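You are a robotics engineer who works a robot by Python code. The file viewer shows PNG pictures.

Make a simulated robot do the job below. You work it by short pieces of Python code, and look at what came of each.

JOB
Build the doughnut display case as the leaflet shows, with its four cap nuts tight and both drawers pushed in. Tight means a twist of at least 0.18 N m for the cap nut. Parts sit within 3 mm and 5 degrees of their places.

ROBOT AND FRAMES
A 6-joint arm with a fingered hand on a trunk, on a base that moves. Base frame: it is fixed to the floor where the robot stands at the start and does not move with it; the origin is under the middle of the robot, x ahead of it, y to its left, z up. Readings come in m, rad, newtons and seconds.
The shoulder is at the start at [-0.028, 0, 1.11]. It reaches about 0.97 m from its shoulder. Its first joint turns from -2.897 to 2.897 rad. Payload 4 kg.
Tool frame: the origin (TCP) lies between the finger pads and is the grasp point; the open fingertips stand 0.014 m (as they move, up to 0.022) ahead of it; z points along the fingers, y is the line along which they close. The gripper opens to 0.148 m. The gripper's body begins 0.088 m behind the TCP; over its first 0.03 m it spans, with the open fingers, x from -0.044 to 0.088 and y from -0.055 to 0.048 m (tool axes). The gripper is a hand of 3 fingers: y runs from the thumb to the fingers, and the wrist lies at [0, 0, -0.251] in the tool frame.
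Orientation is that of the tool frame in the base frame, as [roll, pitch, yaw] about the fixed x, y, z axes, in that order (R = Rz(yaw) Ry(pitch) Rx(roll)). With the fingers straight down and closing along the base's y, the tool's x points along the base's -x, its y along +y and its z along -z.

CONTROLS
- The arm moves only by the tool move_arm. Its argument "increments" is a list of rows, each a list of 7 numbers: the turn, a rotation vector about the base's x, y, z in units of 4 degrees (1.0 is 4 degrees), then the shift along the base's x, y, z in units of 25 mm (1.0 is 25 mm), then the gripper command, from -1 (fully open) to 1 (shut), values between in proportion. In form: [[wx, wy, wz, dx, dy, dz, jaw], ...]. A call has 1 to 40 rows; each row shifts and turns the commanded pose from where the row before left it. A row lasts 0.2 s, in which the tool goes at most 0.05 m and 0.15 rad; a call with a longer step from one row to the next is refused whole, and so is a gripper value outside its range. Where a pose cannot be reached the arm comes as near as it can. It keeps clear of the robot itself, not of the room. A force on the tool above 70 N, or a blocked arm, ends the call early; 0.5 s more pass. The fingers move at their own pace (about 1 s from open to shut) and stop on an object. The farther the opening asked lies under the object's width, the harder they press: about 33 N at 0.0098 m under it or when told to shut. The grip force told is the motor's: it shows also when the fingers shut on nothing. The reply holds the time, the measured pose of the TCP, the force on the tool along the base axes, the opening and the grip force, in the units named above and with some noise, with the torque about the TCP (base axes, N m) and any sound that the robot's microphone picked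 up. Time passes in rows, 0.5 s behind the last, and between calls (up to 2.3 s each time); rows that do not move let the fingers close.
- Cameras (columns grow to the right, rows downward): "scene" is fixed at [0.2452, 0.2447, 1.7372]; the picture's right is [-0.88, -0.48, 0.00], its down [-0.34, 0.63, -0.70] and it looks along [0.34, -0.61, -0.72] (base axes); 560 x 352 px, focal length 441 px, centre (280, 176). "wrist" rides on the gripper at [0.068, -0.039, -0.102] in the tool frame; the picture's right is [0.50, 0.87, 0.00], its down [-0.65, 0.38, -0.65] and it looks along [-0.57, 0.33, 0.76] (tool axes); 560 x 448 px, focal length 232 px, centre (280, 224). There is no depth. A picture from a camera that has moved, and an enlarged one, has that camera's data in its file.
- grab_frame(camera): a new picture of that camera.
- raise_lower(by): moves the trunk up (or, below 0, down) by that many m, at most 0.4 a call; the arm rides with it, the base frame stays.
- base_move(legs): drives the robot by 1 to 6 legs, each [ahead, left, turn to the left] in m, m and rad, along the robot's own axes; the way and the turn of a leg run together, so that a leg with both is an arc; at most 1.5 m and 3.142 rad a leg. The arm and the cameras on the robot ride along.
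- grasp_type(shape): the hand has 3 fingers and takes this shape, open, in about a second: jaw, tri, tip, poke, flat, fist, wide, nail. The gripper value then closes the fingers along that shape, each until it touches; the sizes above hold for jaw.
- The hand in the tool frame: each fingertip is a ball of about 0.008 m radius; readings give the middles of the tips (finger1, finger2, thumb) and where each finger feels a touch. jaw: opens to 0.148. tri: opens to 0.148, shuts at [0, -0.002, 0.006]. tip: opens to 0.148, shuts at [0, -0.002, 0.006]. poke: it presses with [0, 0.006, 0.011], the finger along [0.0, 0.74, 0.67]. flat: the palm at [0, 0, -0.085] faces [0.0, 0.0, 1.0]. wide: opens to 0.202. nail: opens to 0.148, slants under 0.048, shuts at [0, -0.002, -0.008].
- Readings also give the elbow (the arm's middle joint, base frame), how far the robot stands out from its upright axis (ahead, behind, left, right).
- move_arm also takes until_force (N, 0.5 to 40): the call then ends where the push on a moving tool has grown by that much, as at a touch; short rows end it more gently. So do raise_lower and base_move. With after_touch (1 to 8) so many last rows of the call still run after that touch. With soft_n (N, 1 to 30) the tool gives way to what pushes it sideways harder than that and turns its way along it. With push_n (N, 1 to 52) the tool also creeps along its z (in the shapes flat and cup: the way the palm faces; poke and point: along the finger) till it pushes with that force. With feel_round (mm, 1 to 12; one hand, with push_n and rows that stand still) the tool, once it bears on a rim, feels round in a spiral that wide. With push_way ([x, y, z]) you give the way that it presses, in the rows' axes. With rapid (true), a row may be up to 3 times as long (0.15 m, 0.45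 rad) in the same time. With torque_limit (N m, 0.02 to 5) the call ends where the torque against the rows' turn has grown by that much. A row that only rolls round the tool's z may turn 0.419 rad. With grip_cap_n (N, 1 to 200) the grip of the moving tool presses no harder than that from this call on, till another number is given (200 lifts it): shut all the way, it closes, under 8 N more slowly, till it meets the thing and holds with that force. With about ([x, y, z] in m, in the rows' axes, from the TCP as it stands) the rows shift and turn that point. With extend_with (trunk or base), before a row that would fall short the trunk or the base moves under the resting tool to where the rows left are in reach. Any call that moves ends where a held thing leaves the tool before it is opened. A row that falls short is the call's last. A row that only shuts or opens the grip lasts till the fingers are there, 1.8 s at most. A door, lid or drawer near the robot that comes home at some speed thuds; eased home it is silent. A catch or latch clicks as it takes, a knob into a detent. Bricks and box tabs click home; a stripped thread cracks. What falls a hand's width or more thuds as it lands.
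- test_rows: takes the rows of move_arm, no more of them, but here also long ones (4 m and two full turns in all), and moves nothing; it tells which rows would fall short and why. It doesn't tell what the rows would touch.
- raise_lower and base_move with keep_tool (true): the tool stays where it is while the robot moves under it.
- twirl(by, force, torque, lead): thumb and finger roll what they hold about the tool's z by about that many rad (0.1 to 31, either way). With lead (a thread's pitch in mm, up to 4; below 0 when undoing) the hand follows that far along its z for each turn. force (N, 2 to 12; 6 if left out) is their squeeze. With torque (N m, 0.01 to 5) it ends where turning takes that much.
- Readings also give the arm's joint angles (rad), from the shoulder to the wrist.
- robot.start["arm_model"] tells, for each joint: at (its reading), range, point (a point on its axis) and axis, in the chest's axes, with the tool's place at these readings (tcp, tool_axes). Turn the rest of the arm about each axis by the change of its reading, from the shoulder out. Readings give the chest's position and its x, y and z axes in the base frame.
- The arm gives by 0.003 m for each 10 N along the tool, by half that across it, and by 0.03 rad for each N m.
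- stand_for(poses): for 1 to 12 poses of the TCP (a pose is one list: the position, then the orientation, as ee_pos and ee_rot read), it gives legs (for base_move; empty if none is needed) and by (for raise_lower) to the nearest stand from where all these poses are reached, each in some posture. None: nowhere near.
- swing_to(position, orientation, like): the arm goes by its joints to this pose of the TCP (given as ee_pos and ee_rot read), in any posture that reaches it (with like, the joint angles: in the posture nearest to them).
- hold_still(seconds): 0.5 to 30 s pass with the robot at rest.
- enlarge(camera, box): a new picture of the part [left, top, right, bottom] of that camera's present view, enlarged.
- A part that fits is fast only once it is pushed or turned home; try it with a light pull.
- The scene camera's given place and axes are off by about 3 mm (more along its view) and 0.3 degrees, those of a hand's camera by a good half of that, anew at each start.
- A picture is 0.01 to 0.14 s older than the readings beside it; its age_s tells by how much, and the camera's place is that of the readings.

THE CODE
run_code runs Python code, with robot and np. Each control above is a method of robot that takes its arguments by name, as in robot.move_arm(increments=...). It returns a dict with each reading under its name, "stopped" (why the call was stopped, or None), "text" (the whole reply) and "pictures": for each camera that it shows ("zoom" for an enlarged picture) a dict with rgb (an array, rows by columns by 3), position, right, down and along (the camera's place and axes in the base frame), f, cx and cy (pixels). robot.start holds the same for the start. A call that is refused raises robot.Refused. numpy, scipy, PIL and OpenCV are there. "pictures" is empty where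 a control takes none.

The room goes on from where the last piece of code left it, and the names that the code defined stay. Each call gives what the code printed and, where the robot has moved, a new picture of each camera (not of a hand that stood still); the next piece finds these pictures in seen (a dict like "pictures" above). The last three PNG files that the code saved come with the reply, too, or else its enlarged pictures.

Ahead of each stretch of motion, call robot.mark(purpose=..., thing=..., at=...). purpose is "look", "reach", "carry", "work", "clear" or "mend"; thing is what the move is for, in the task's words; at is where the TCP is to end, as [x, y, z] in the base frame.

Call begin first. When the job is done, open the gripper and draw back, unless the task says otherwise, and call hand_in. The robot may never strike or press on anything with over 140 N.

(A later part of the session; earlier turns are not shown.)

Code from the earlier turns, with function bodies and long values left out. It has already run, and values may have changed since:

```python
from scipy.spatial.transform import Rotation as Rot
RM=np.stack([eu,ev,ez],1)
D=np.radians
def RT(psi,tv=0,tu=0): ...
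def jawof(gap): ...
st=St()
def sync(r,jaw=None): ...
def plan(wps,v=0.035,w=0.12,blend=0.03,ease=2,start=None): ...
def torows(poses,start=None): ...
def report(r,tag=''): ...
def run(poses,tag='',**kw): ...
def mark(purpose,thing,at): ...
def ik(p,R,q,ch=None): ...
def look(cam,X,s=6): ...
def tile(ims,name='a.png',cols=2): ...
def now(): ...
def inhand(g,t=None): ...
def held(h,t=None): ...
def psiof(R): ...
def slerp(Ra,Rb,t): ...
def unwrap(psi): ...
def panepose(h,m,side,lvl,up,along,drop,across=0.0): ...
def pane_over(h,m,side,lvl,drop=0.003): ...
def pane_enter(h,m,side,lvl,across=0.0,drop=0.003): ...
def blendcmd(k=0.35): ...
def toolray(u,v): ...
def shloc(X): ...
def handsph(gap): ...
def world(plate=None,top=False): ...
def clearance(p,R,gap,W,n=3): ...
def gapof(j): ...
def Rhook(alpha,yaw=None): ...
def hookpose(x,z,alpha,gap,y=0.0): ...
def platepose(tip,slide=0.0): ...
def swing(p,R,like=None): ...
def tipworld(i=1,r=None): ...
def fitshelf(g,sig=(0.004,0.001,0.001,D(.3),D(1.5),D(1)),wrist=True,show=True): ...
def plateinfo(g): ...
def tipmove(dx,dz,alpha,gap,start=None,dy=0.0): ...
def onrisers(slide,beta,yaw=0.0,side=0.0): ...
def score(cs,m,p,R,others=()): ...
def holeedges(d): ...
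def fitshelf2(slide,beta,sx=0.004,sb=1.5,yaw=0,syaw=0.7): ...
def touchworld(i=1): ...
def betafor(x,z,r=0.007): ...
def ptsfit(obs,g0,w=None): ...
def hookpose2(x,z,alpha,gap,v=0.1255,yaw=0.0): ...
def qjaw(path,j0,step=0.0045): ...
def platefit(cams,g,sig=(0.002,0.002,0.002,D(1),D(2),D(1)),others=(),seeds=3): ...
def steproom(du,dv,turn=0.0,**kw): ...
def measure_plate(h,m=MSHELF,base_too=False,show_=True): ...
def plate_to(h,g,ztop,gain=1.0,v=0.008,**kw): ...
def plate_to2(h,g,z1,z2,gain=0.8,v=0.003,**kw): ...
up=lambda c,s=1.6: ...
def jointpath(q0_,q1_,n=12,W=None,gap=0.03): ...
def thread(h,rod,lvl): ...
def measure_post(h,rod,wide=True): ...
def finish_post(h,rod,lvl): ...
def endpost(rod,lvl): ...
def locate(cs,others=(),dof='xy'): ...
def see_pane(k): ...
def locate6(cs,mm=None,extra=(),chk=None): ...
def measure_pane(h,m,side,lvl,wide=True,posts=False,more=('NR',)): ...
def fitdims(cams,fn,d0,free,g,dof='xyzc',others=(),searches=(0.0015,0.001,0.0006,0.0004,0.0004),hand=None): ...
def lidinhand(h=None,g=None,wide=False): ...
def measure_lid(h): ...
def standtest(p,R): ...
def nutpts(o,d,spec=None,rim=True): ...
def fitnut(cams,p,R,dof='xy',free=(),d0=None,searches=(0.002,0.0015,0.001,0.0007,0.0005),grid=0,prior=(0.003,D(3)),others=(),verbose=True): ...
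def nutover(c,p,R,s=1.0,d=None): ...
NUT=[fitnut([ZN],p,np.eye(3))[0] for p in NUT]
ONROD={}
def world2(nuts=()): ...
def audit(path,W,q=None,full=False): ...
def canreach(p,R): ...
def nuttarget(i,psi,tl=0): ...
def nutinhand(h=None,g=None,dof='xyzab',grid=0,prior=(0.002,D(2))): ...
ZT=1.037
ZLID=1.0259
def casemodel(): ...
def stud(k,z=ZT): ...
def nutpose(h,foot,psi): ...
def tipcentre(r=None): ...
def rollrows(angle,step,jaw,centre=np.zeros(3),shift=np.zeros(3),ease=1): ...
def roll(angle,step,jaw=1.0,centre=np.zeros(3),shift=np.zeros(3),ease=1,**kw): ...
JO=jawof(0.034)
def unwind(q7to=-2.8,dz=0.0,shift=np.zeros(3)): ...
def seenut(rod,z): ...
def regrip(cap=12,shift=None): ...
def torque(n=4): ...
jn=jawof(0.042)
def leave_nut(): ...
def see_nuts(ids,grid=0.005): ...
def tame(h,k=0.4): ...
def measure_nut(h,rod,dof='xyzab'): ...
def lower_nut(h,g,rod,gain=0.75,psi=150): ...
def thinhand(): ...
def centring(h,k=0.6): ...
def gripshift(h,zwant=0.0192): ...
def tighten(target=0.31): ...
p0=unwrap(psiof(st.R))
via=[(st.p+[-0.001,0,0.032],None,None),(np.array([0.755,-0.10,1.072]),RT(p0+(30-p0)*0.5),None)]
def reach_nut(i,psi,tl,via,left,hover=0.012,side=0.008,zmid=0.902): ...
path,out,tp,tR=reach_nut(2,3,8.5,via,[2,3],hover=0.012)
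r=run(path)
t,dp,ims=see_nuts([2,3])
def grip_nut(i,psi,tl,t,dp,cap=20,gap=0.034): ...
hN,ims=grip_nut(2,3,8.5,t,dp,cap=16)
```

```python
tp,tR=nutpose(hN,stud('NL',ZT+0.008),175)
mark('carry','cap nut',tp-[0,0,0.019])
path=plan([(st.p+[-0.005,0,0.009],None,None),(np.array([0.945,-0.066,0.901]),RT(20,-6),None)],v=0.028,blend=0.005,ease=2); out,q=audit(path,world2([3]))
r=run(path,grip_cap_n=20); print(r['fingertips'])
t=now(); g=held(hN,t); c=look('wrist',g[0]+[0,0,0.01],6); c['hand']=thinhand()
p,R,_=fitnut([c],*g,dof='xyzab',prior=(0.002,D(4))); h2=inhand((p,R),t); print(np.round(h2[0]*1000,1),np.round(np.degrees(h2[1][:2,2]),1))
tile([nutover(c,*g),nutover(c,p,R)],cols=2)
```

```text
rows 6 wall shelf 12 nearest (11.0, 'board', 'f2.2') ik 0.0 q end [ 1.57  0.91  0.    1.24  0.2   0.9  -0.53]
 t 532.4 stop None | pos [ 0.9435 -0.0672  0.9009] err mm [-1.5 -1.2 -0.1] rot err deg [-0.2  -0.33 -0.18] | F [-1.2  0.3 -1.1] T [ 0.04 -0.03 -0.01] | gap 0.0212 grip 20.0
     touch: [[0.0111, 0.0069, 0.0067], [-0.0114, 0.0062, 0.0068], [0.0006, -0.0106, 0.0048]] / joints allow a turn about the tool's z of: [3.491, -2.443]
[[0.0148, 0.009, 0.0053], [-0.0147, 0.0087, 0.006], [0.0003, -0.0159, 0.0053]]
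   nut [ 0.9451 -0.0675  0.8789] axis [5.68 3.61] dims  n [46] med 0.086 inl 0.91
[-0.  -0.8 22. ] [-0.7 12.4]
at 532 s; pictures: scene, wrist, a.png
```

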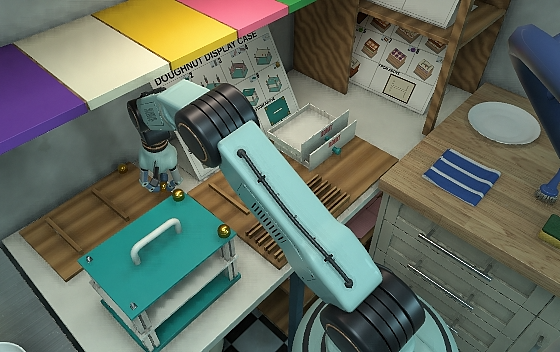

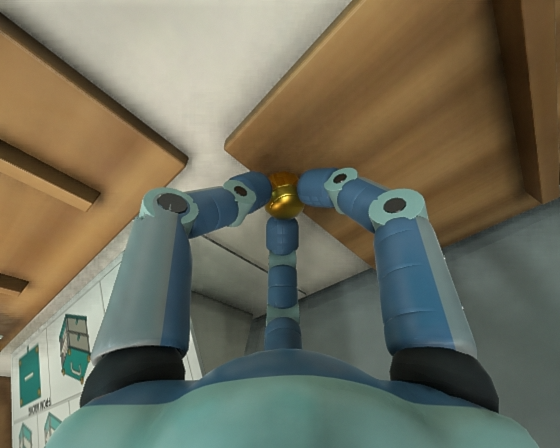

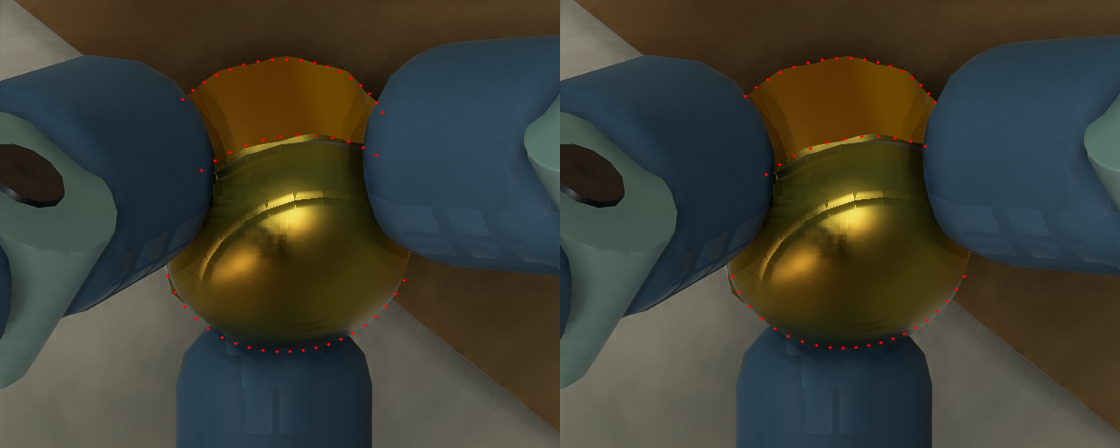

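```python
import inspect
hA=((hN[0]+h2[0])/2, slerp(hN[1],h2[1],0.3))
tp,tR=nutpose(hA,stud('NL',ZT+0.008),175)
print(tp,np.round(np.degrees(np.arccos(-tR[2,2])),1),tR[:,2], stud('NL'),stud('FL'),stud('NR'),stud('FR'))
wps=[(np.array([0.865,-0.105,0.904]),RT(35),None),(np.array([0.765,-0.125,0.965]),RT(65),None),(np.array([0.66,-0.09,1.085]),RT(110),None),(np.array([0.628,0.10,1.085]),RT(160),None),(tp+[0,0,0.012],tR,None),(tp,tR,None)]
path=plan(wps,v=0.034,w=0.14,blend=[0.03,0.04,0.05,0.04,0.008],ease=3)
out,q=audit(path,world2([3]),full=True)
```

```text
[0.624  0.202  1.0663] 9.9 [-0.1693  0.0267 -0.9852] [0.621  0.2024 1.037 ] [0.7647 0.2054 1.037 ] [ 0.6256 -0.0133  1.037 ] [ 0.7693 -0.0102  1.037 ]
[ 0.938 -0.07   0.901] (12, (15.8, 'board', 'f2.2'), np.float64(0.0), np.float64(1.27), np.float64(0.89), np.float64(-0.57))
[ 0.923 -0.077  0.902] (14, (17.7, 'board', 'f2.2'), np.float64(0.0), np.float64(1.32), np.float64(0.89), np.float64(-0.64))
[ 0.9   -0.088  0.903] (17, (18.9, 'board', 'f0.2'), np.float64(0.0), np.float64(1.39), np.float64(0.89), np.float64(-0.74))
[ 0.871 -0.101  0.906] (22, (13.7, 'rboard', 'f2.2'), np.float64(0.0), np.float64(1.48), np.float64(0.88), np.float64(-0.87))
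[ 0.843 -0.109  0.917] (26, (20.5, 'rboard', 'f2.2'), np.float64(0.0), np.float64(1.58), np.float64(0.86), np.float64(-1.02))
[ 0.817 -0.115  0.933] (30, (32.3, 'case', 'f0.0'), np.float64(0.0), np.float64(1.67), np.float64(0.85), np.float64(-1.18))
[ 0.791 -0.12   0.949] (36, (37.7, 'case', 'f0.0'), np.float64(0.0), np.float64(1.76), np.float64(0.84), np.float64(-1.35))
[ 0.767 -0.122  0.967] (40, (42.5, 'case', 'f0.0'), np.float64(0.0), np.float64(1.84), np.float64(0.84), np.float64(-1.5))
[ 0.746 -0.119  0.986] (42, (43.5, 'case', 'f0.0'), np.float64(0.0), np.float64(1.9), np.float64(0.86), np.float64(-1.65))
[ 0.728 -0.113  1.007] (52, (46.7, 'case', 'f0.0'), np.float64(0.0), np.float64(1.94), np.float64(0.89), np.float64(-1.78))
[ 0.71  -0.107  1.028] (68, (53.9, 'case', 'f0.1'), np.float64(0.0), np.float64(1.98), np.float64(0.92), np.float64(-1.91))
[ 0.691 -0.1    1.049] (87, (55.2, 'case', 'f1.2'), np.float64(0.0), np.float64(2.01), np.float64(0.96), np.float64(-2.04))
[ 0.674 -0.092  1.068] (105, (53.5, 'case', 'f1.2'), np.float64(0.0), np.float64(2.04), np.float64(1.0), np.float64(-2.17))
[ 0.662 -0.076  1.08 ] (120, (47.3, 'nutNR', 'f0.2'), np.float64(0.0), np.float64(2.06), np.float64(1.03), np.float64(-2.27))
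[ 0.654 -0.051  1.085] (130, (33.2, 'nutNR', 'f0.2'), np.float64(0.0), np.float64(2.09), np.float64(1.04), np.float64(-2.35))
[ 0.648 -0.022  1.085] (136, (24.0, 'nutNR', 'f0.2'), np.float64(0.0), np.float64(2.1), np.float64(1.04), np.float64(-2.41))
[0.643 0.008 1.085] (141, (24.3, 'nutNR', 'f0.2'), np.float64(0.0), np.float64(2.12), np.float64(1.04), np.float64(-2.46))
[0.638 0.038 1.085] (146, (30.8, 'handle', 'f2.2'), np.float64(0.0), np.float64(2.12), np.float64(1.04), np.float64(-2.51))
[0.633 0.068 1.085] (151, (30.5, 'handle', 'f2.1'), np.float64(0.0), np.float64(2.11), np.float64(1.04), np.float64(-2.56))
[0.629 0.099 1.084] (152, (31.0, 'handle', 'f2.1'), np.float64(0.0), np.float64(2.09), np.float64(1.05), np.float64(-2.6))
[0.627 0.131 1.083] (144, (29.6, 'handle', 'f2.1'), np.float64(0.0), np.float64(2.04), np.float64(1.09), np.float64(-2.63))
[0.625 0.164 1.081] (130, (26.7, 'handle', 'f2.1'), np.float64(0.0), np.float64(1.97), np.float64(1.14), np.float64(-2.66))
[0.624 0.189 1.079] (119, (28.4, 'rodNL', 'f1.2'), np.float64(0.0), np.float64(1.92), np.float64(1.18), np.float64(-2.69))
[0.624 0.202 1.074] (113, (23.3, 'rodNL', 'f2.2'), np.float64(0.0), np.float64(1.89), np.float64(1.19), np.float64(-2.7))
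[0.624 0.202 1.066] (113, (16.6, 'rodNL', 'f2.2'), np.float64(0.0), np.float64(1.9), np.float64(1.17), np.float64(-2.71))
rows 25 wall shelf 12 nearest (13.7, 'rboard', 'f2.2') ik 0.0 q end [ 1.03  0.15  0.    1.9   0.24  1.17 -2.71]
at 532 s; pictures: none, as the robot has not moved
```

```python
mark('carry','cap nut',tp)
r=run(path); print(r['fingertips'],r['touch'])
h,g,ims=measure_nut(hA,'NL'); tile(ims)
```

```text
t 537.7 stop None | pos [0.6237 0.2016 1.0665] err mm [-0.3 -0.4  0.2] rot err deg [-0.01  0.39 -0.  ] | F [ 0.2 -0.  -0.7] T [0.   0.03 0.02] | gap 0.0212 grip 20.0
     touch: [[0.0106, 0.0054, 0.0067], [-0.0103, 0.0058, 0.006], [0.0011, -0.0112, 0.0053]] / joints allow a turn about the tool's z of: [5.585, -0.175]
[[0.0148, 0.0085, 0.0045], [-0.0147, 0.0087, 0.006], [0.0003, -0.0159, 0.0053]] [[0.0106, 0.0054, 0.0067], [-0.0103, 0.0058, 0.006], [0.0011, -0.0112, 0.0053]]
   wrist place error mm [-0.32 -0.63  0.88] [ 0.01 -0.03  0.27] score 1.0
   score 1.68 in hand [ 0.1 -1.  22.2] [-0.6 11. ] foot - stud tip mm [-0.38 -1.19  7.44] above lid 18.54 axis [-0.9  0.3]
at 538 s; pictures: scene, wrist, a.png
```

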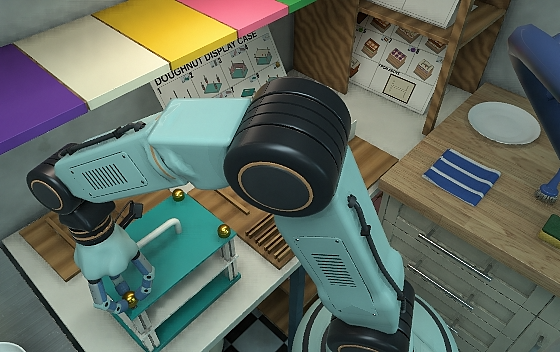

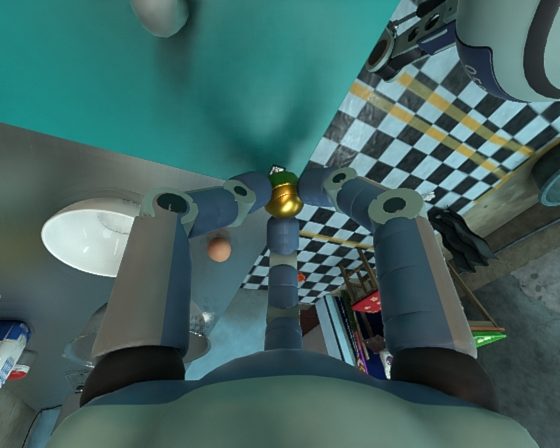

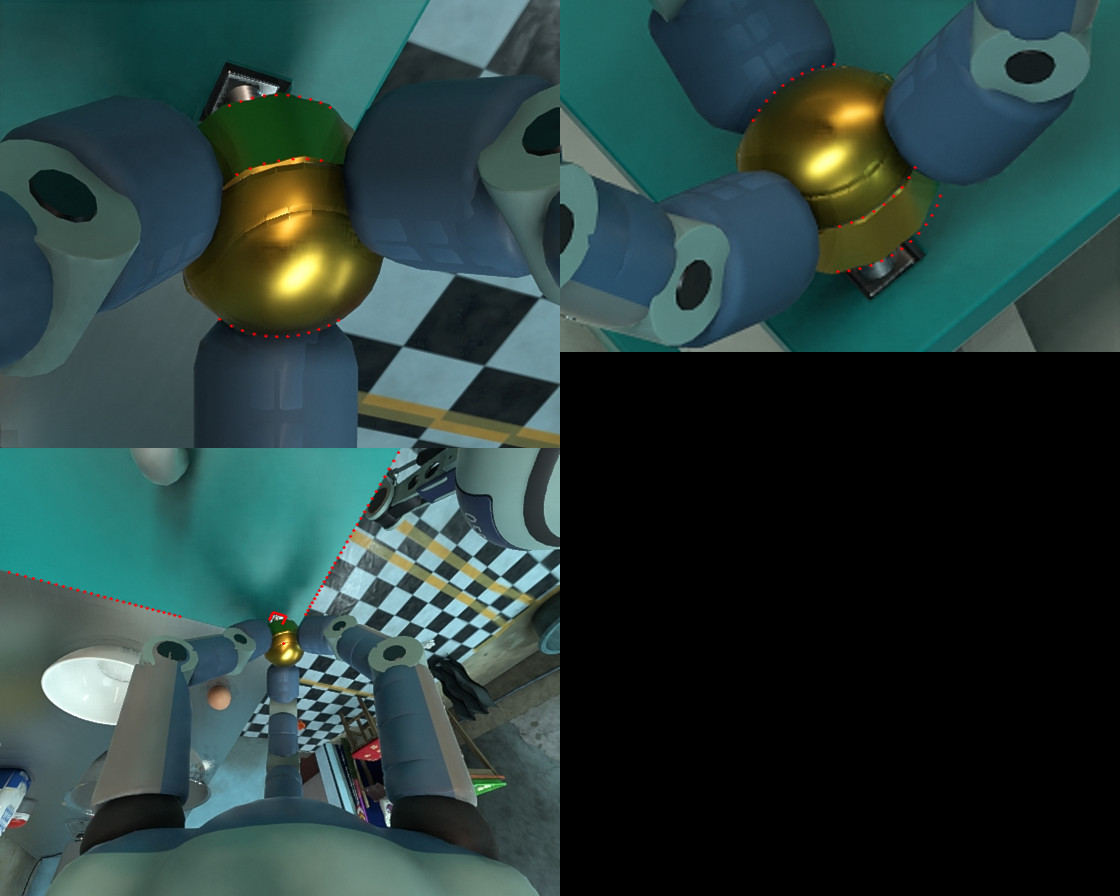

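```python
def lower_nut2(h,g,rod,gain=0.75,k=0.4):
    off=np.array([0.0004,0.0001,0]); xy=g[0]+gain*(stud(rod)+off-g[0])
    a=g[1][:,2]; R=Rot.from_rotvec(np.cross(a,[0,0,1])*k).as_matrix()@st.R
    t0=np.r_[xy[:2],min(ZT+0.003,g[0][2]-0.001)]-R@h[0]; t1=np.r_[xy[:2],ZLID+0.0012]-R@h[0]
    r=run(plan([(t0,R,None),(t1,R,None)],v=0.0025,ease=1,blend=0.001),until_force=2.5); print(r['fingertips'])
    return measure_nut(h,rod)
h,g,ims=lower_nut2(h,g,'NL'); tile(ims)
```

```text
t 539.4 stop stopped in row 6: the force on the tool changed by as much as was asked; the commanded pose now lies on the row's line, as far along as the tool got | pos [0.6246 0.202  1.0598] err mm [ 0.3  0.2 10.7] rot err deg [ 0.03 -0.3  -0.32] | F [0.3 1.2 1.1] T [-0.03 -0.02  0.03] | gap 0.0208 grip 20.1
     touch: [[0.0113, 0.0051, 0.0047], [-0.0091, 0.0054, 0.006], [0.0007, -0.0119, 0.0036]] / joints allow a turn about the tool's z of: [5.585, -0.175] / stopped in row 6: the force on the tool changed by as much as was asked; the commanded pose now lies on the row's line, as far along as the tool got
[[0.0131, 0.0069, 0.005], [-0.0121, 0.0074, 0.0045], [-0.0004, -0.0148, 0.0039]]
   wrist place error mm [-0.6   0.3   0.93] [ 0.03 -0.    0.06] score 1.0
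   score 1.73 in hand [-0.  -2.5 22. ] [ 0.5 15.3] foot - stud tip mm [ 1.56 -0.25  0.68] above lid 11.78 axis [-5.4 -0.7]
at 539 s; pictures: scene, wrist, a.png
```

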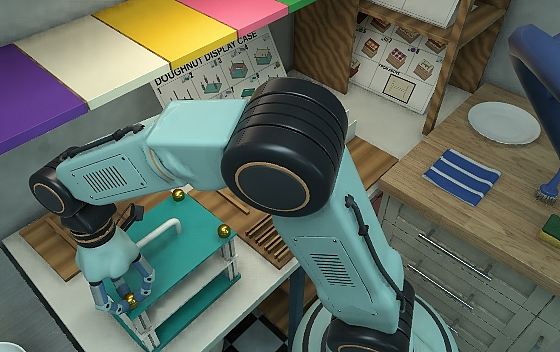

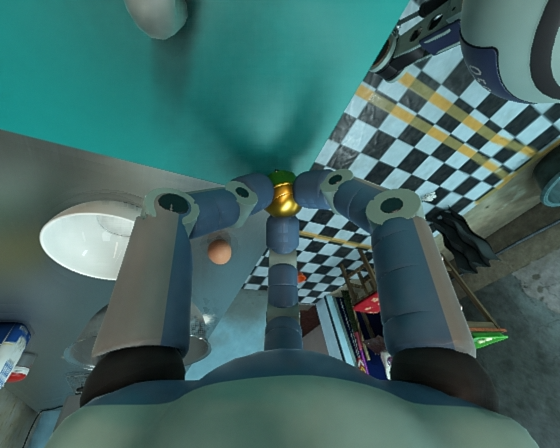

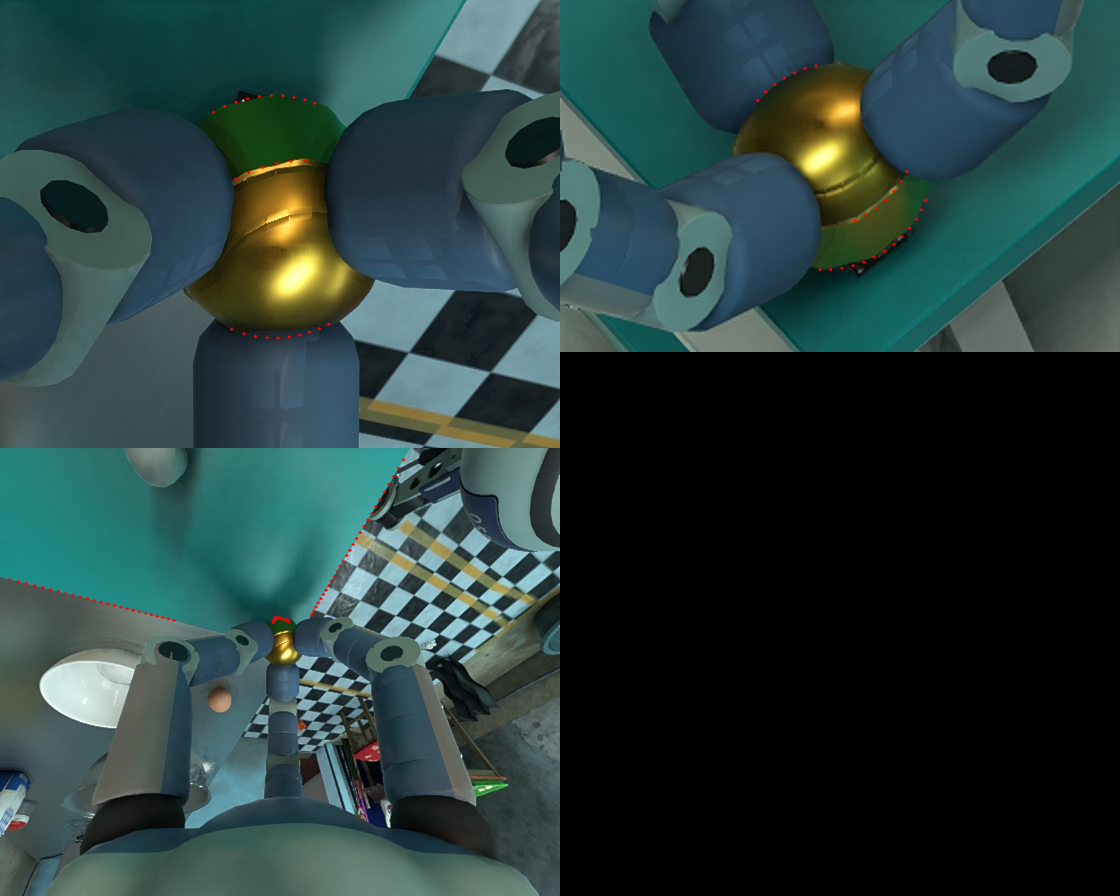

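```python
h1,g1,ims=measure_nut(h,'NL')
hm=((h[0]+h1[0])/2,slerp(h[1],h1[1],0.5)); gm=held(hm,(st.p,st.R)); print(np.round((gm[0]-stud('NL'))*1000,2),np.round(np.degrees(gm[1][:2,2]),1))
tile(ims[:2])
```

```text
wrist place error mm [-0.6   0.31  0.93] [0.04 0.   0.04] score 1.0
   score 1.73 in hand [-0.1 -2.5 21.9] [ 1.  15.3] foot - stud tip mm [ 1.57 -0.19  0.81] above lid 11.91 axis [-5.4 -1.2]
[ 1.57 -0.2   0.75] [-5.4 -1. ]
at 539 s; pictures: a.png
```

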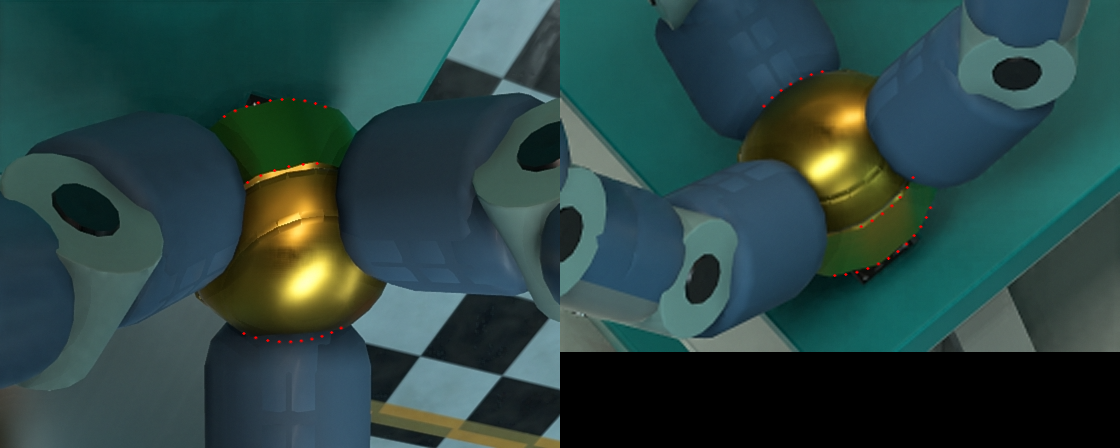

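```python
h,g=hm,gm
xy=g[0]+0.9*(stud('NL')+[0.0002,0,0]-g[0]); a=g[1][:,2]; R=Rot.from_rotvec(np.cross(a,[0,0,1])*0.7).as_matrix()@st.R
t0=np.r_[xy[:2],g[0][2]+0.0003]-R@h[0]; t1=np.r_[xy[:2],ZLID+0.0012]-R@h[0]
P=[(t0,R,1.0),(t0,R,1.0)]+plan([(t1,R,None)],v=0.002,ease=1,start=(t0,R,1.0))
r=run(P,until_force=3.0); print(r['fingertips'])
h,g,ims=measure_nut(h,'NL'); tile(ims[:2])
```

```text
t 541.1 stop stopped in row 6: the force on the tool changed by as much as was asked; the commanded pose now lies on the row's line, as far along as the tool got | pos [0.6238 0.2015 1.0586] err mm [-0.4 -0.7  9.6] rot err deg [0.37 0.26 0.03] | F [ 0.6  0.6 -1. ] T [ 0.03  0.01 -0.03] | gap 0.0205 grip 19.6
     touch: [[0.0111, 0.0051, 0.0047], [-0.0092, 0.0053, 0.0061], [0.0008, -0.0115, 0.0034]] / joints allow a turn about the tool's z of: [5.585, -0.175] / stopped in row 6: the force on the tool changed by as much as was asked; the commanded pose now lies on the row's line, as far along as the tool got
[[0.0131, 0.0069, 0.005], [-0.0121, 0.0074, 0.0045], [-0.0004, -0.0148, 0.0039]]
   wrist place error mm [ 0.08  1.33 -0.08] [ 0.01  0.01 -0.15] score 1.0
   score 1.65 in hand [ 0.8 -2.8 20.7] [ 1.1 15.5] foot - stud tip mm [ 0.28  0.57 -0.38] above lid 10.72 axis [-1.5 -0.9]
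at 541 s; pictures: scene, wrist, a.png
```

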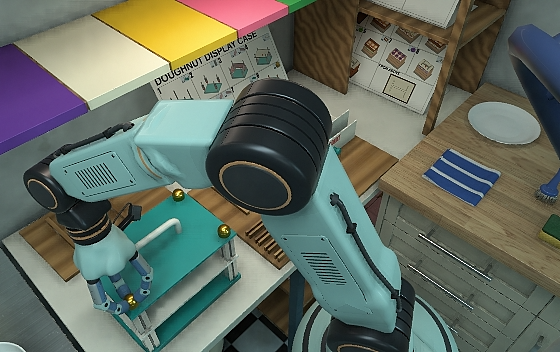

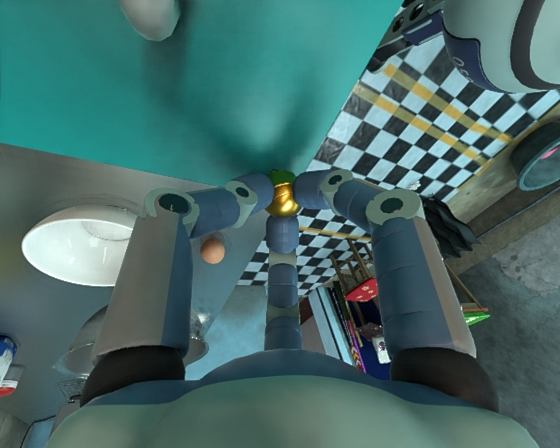

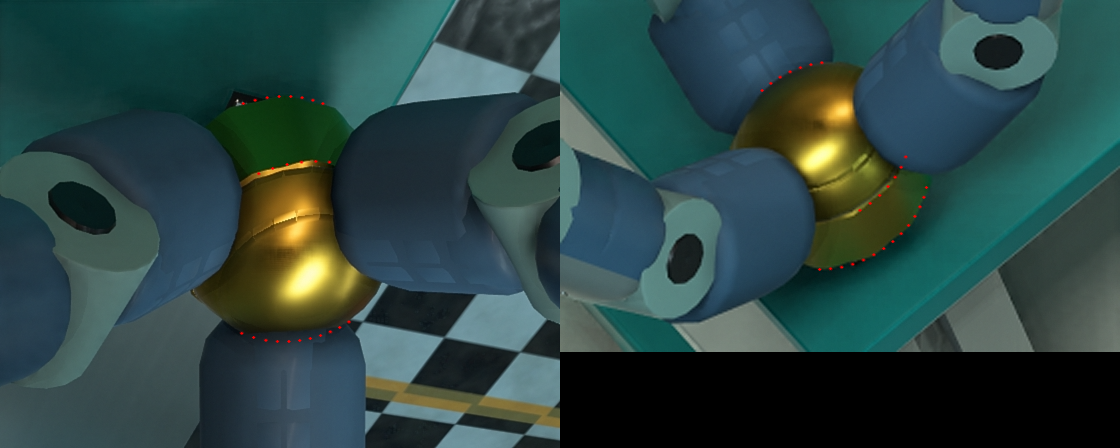

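```python
s=RM@np.array([-0.0001,-0.0004,0])/0.025
rows=[[0,0,0,*map(float,s),1.0]]+[[0,0,0,0,0,0,1.0]]*7
r=robot.move_arm(increments=rows,push_n=2.5,push_way=[0,0,-1]); sync(r,1.0); report(r); print(r['fingertips'])
h,g,ims=measure_nut(h,'NL'); tile(ims[:2])
```

```text
t 542.8 stop None | pos [0.625  0.2017 1.0559] err mm [0. 0. 0.] rot err deg [0. 0. 0.] | F [-0.7  0.8  0. ] T [ 0.04 -0.02  0.01] | gap 0.0202 grip 20.1
     mean force: [-0.85, 1.43, -0.32] / touch: [[0.0102, 0.0062, 0.0052], [-0.0098, 0.0046, 0.0061], [0.0007, -0.0127, 0.0047]] / joints allow a turn about the tool's z of: [5.585, -0.175]
[[0.0131, 0.0069, 0.005], [-0.0133, 0.0059, 0.0039], [-0.0004, -0.0148, 0.0039]]
   wrist place error mm [-0.36  0.1   0.66] [0.06 0.02 0.06] score 1.0
   score 1.6 in hand [-0.  -2.7 22.1] [-0.3 15.8] foot - stud tip mm [ 0.11 -0.1  -4.78] above lid 6.32 axis [-1.7  0.4]
at 543 s; pictures: scene, wrist, a.png
```

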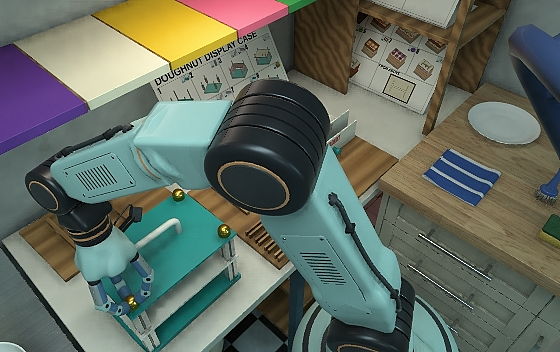

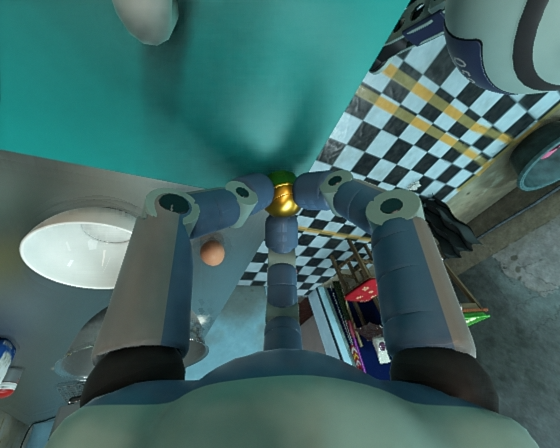

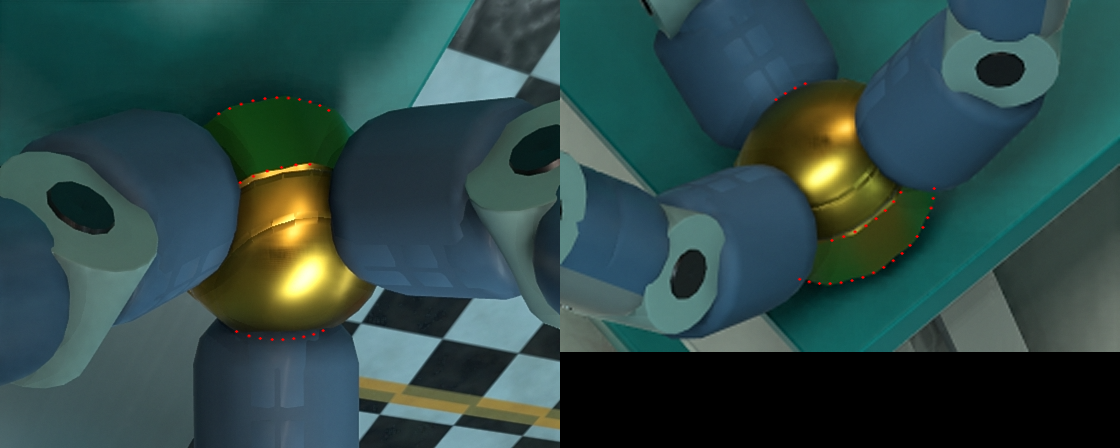

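```python
rows=[[0,0,0,0,0,0,1.0]]*8
r=robot.move_arm(increments=rows,push_n=2.5,push_way=[0,0,-1]); sync(r,1.0); report(r); print(r['fingertips'])
h,g,ims=measure_nut(h,'NL'); tile(ims[:2])
```

```text
t 544.6 stop None | pos [0.6245 0.2027 1.0512] err mm [0. 0. 0.] rot err deg [0. 0. 0.] | F [-1.1  2.   2.3] T [0.08 0.04 0.  ] | gap 0.0202 grip 19.8
     mean force: [-0.72, 1.73, -0.16] / touch: [[0.0114, 0.0052, 0.0059], [-0.0104, 0.0062, 0.008], [0.0007, -0.0107, 0.0051]] / joints allow a turn about the tool's z of: [5.585, -0.175]
[[0.0131, 0.0069, 0.005], [-0.012, 0.0077, 0.0036], [-0.0004, -0.0148, 0.0039]]
   wrist place error mm [-0.25 -0.    0.13] [0.04 0.03 0.04] score 1.0
   score 1.66 in hand [-0.  -2.3 22.8] [-1.8 15. ] foot - stud tip mm [-0.23 -0.06 -7.99] above lid 3.11 axis [-0.8  1.8]
at 545 s; pictures: scene, wrist, a.png
```

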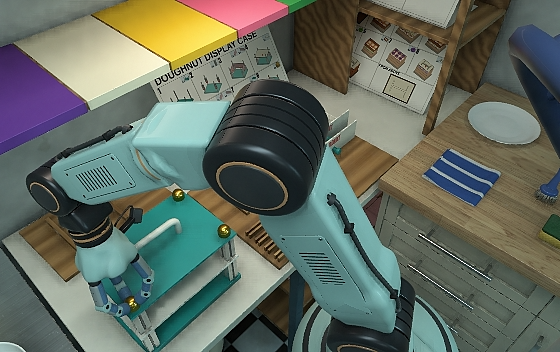

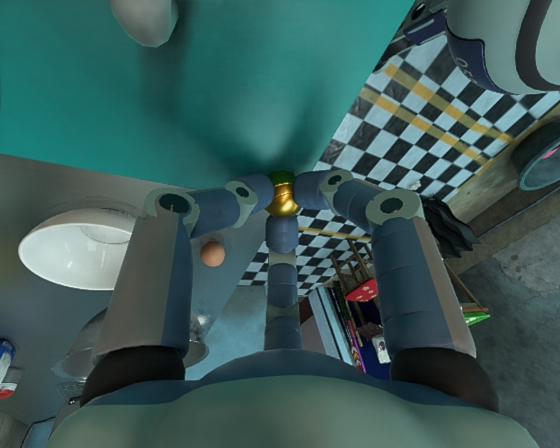

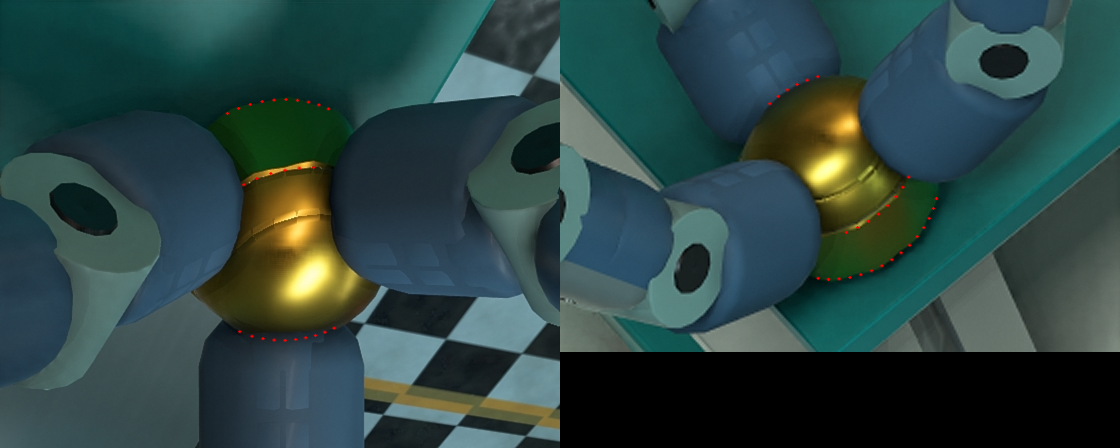

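```python
foot=stud('NL',ZLID+0.0027)
for psi in (178,180,182,184,186):
    R=RT(psi); p=foot-R@np.array([0.0001,0.0012,0.0195]); q,e=ik(p,R,np.array(st.r['joint angles'])); print(psi,np.round(q,2),e)
    if q[6]<-2.8: break
print(gapof(JO))
blendcmd(0.0)
path=[(st.p,st.R,JO)]+plan([(p,R,JO)],v=0.01,w=0.07,ease=1,start=(st.p,st.R,JO))
audit(path,{k:v for k,v in world2([3]).items() if k!='rodNL'})
mark('work','cap nut',p)
r=run(path); print(r['fingertips'],r.get('touch'))
h,ps,ims=seenut('NL',ZLID+0.0025); tile(ims)
```

```text
178 [ 0.96  0.08  0.    2.03  0.15  0.95 -2.65] 3.174742691338382e-08
180 [ 0.96  0.08  0.    2.03  0.15  0.95 -2.69] 2.597004094462871e-08
182 [ 0.96  0.08  0.    2.03  0.15  0.95 -2.72] 2.342015592548186e-08
184 [ 0.96  0.08  0.    2.03  0.15  0.95 -2.76] 2.1859155511664877e-08
186 [ 0.96  0.08  0.    2.03  0.15  0.95 -2.79] 1.977192308128162e-08
0.034
rows 7 wall shelf 94 nearest (5.4, 'case', 'f2.2') ik 0.0 q end [ 0.96  0.08  0.    2.03  0.15  0.95 -2.79]
 t 547.5 stop None | pos [0.6234 0.2027 1.0458] err mm [ 1.2  0.1 -2.3] rot err deg [-0.15 -0.22 -0.18] | F [-0.3 -0.2 -0.7] T [-0.01 -0.    0.01] | gap 0.0342 grip 0.0
     joints allow a turn about the tool's z of: [5.76, -0.175]
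[[0.0218, 0.012, 0.0055], [-0.0207, 0.0122, 0.0061], [-0.0001, -0.025, 0.0063]] None
   nut [0.621  0.2024 1.0286] axis [0. 0.] dims  n [74] med 0.115 inl 0.91
   nut [0.6216 0.2016 1.0293] axis [0. 0.] dims  n [80] med 0.128 inl 0.93
   nut above lid (scene) mm 2.7 nut in hand [-0.   1.9 16.2]
at 547 s; pictures: scene, wrist, a.png
```

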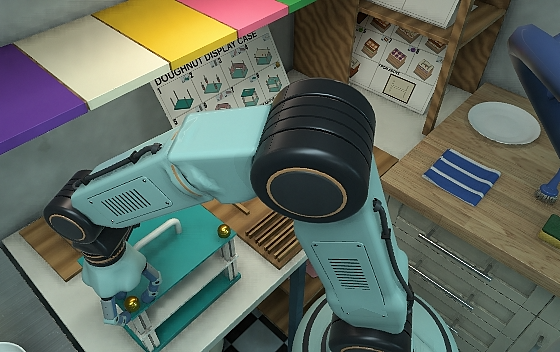

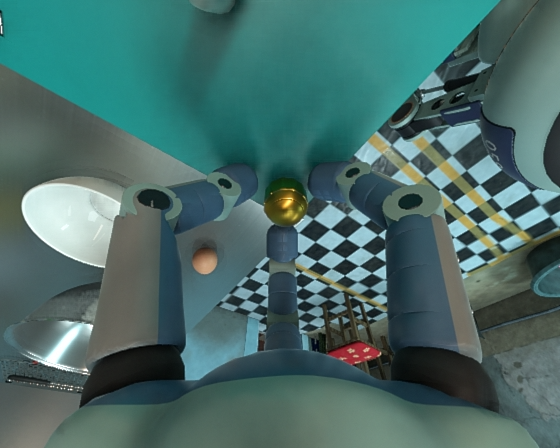

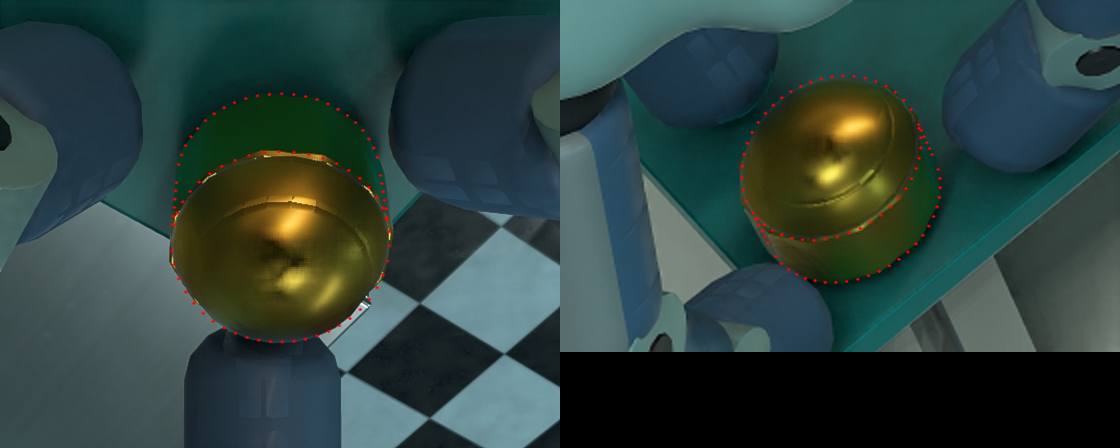

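```python
def stroke(h,rod,x):
    regrip(12,gripshift(h))
    r=roll(2.86-st.r['joint angles'][6],0.3,centre=tipcentre()*0.8,push_n=1.5,torque_limit=0.12)
    if r['stopped']: return None,r
    unwind(-2.84,dz=0.002)
    h,ps,ims=seenut(rod,ZLID+x); tile(ims)
    return h,ps
h,ps=stroke(h,'NL',0.002)
```

```text
t 548.9 grip 8.6 gap 0.0208 centre [-0.3  0.7  0. ] touch z [0.005, 0.0071, 0.0046] F [-0.38, 0.33, 0.12]
   t 553.4 turned 5.64 q7 2.857 dz mm -1.0 pos [0.6244 0.2024 1.0473] F [-1.8  2.7  2.8] T [-0.025  0.055  0.01 ] gap 0.0209 grip 11.8 | stop None
       fingertips: [[0.0147, 0.0089, 0.0052], [-0.0176, 0.009, 0.0055], [-0.0001, -0.0142, 0.0045]] / touch: [[0.0111, 0.0065, 0.0043], [-0.0116, 0.0067, 0.0063], [0.0004, -0.0096, 0.0043]]
   t 557.7 q7 -2.843 pos [0.6233 0.202  1.0487] gap 0.0335 stop None None
   nut [0.621  0.2024 1.0276] axis [0. 0.] dims  n [72] med 0.12 inl 0.94
   nut [0.6225 0.2029 1.0288] axis [0. 0.] dims  n [81] med 0.153 inl 0.84
   nut above lid (scene) mm 1.71 nut in hand [-0.   1.8 19.5]
at 558 s; pictures: scene, wrist, a.png
```

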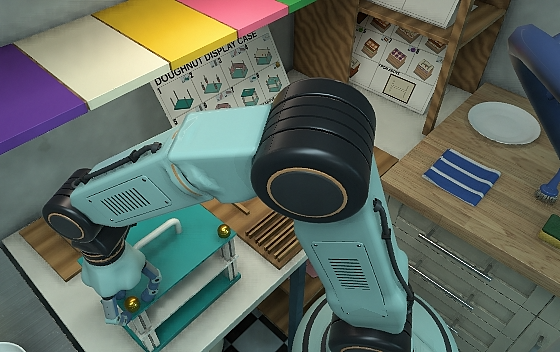

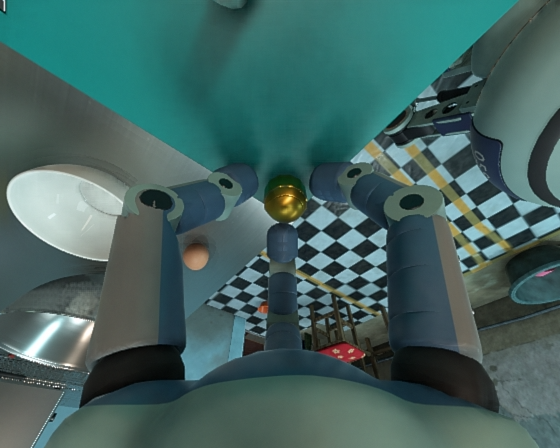

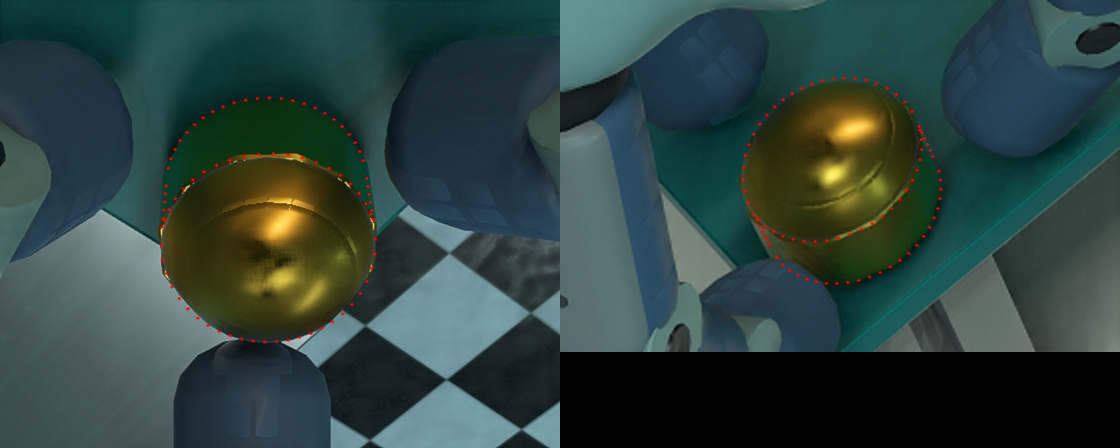

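```python
h,ps=stroke(h,'NL',0.001)
if h is not None: h,ps=stroke(h,'NL',0.0002)
```

```text
t 559.5 grip 12.0 gap 0.0215 centre [0.4 0.8 0. ] touch z [0.0052, 0.0058, 0.0044] F [0.18, -0.28, 0.34]
   t 563.9 turned 5.7 q7 2.862 dz mm -3.2 pos [0.6235 0.2027 1.0451] F [1.3 0.3 2.9] T [-0.017 -0.015  0.02 ] gap 0.0203 grip 11.6 | stop None
       fingertips: [[0.0163, 0.0085, 0.0046], [-0.0169, 0.0094, 0.005], [-0.0003, -0.0163, 0.0062]] / touch: [[0.0114, 0.0087, 0.0056], [-0.0125, 0.0052, 0.0048], [-0.0008, -0.0114, 0.0053]]
   t 568.8 q7 -2.847 pos [0.6233 0.2022 1.046 ] gap 0.0345 stop None None
   nut [0.621  0.2024 1.0266] axis [0. 0.] dims  n [70] med 0.14 inl 0.93
   nut [0.6219 0.2017 1.0277] axis [0. 0.] dims  n [77] med 0.129 inl 0.91
   nut above lid (scene) mm 0.71 nut in hand [-0.1  1.7 19. ]
   t 570.8 grip 12.0 gap 0.0206 centre [-0.2  0.3  0. ] touch z [0.005, 0.0055, 0.0047] F [0.18, -0.68, 0.01]
   t 575.4 turned 5.71 q7 2.862 dz mm 0.6 pos [0.6239 0.2026 1.0461] F [ 1.6 -1.4  0.8] T [ 0.032 -0.002  0.07 ] gap 0.0211 grip 12.4 | stop None
       fingertips: [[0.0151, 0.0092, 0.0049], [-0.0163, 0.0087, 0.0054], [-0.0002, -0.017, 0.0043]] / touch: [[0.0097, 0.0077, 0.0052], [-0.0116, 0.0059, 0.0048], [-0.0017, -0.0122, 0.005]]
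   t 580.1 q7 -2.847 pos [0.6225 0.2029 1.045 ] gap 0.0358 stop None None
   nut [0.621  0.2024 1.0259] axis [0. 0.] dims  n [75] med 0.092 inl 0.92
   nut [0.6211 0.2022 1.0262] axis [0. 0.] dims  n [78] med 0.15 inl 0.87
   nut above lid (scene) mm 0.01 nut in hand [ 0.2  1.6 18.8]
at 580 s; pictures: scene, wrist, a.png
```

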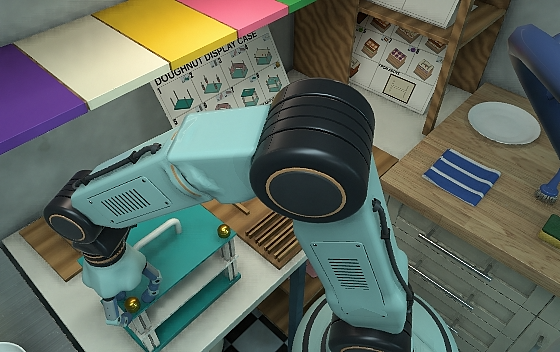

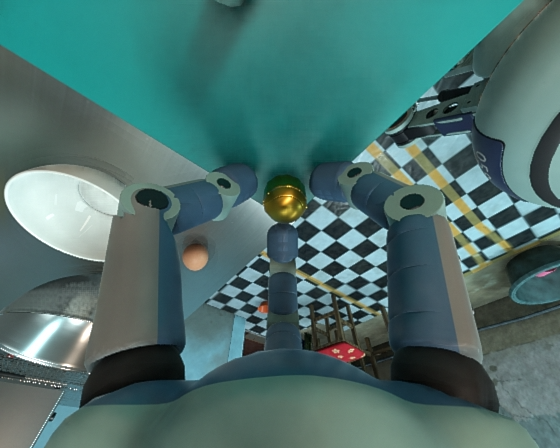

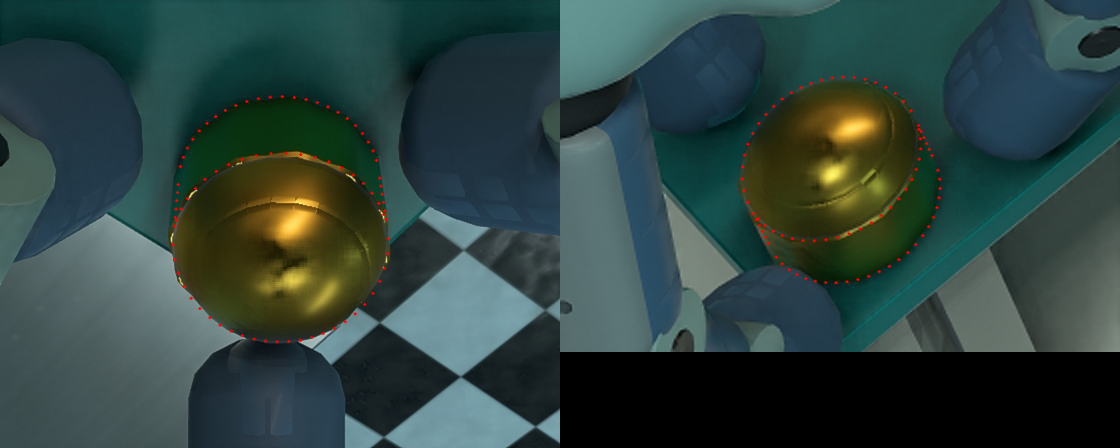

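```python
regrip(18,gripshift(h)); T=tighten(); print(T)
```

```text
t 581.7 grip 17.9 gap 0.0216 centre [-0.2  0.4  0. ] touch z [0.0052, 0.0056, 0.0042] F [-0.59, 0.76, 0.34]
   t 587.3 turned 3.31 q7 0.459 dz mm -2.1 pos [0.6213 0.2017 1.0424] F [ 0.  -0.4  1. ] T [-0.028 -0.049  0.2  ] gap 0.0216 grip 17.6 | stop stopped in row 22: the torque grew by the amount asked; the commanded pose is now the measured one
       fingertips: [[0.0157, 0.0068, 0.0049], [-0.0143, 0.0107, 0.005], [0.0006, -0.016, 0.0041]] / touch: [[0.0117, 0.0046, 0.0045], [-0.0094, 0.0079, 0.0047], [-0.0016, -0.0107, 0.0043]]
   t 592.3 turned 0.62 q7 1.075 dz mm 0.0 pos [0.6224 0.2033 1.0424] F [0.8 0.1 0. ] T [-0.077 -0.021  0.33 ] gap 0.0214 grip 28.0 | stop stopped in row 14: the torque grew by the amount asked; the commanded pose is now the measured one
       fingertips: [[0.0115, 0.0074, 0.004], [-0.0133, 0.0081, 0.0045], [0.0001, -0.0136, 0.0033]] / touch: [[0.0102, 0.0062, 0.004], [-0.0123, 0.0059, 0.0041], [-0.0006, -0.0106, 0.0033]]
   torque [0.32, 0.32] 0.32 tips [[0.0115, 0.0074, 0.004], [-0.0133, 0.0081, 0.0045], [0.0001, -0.0136, 0.0033]]
0.32
at 593 s; pictures: scene, wrist
```

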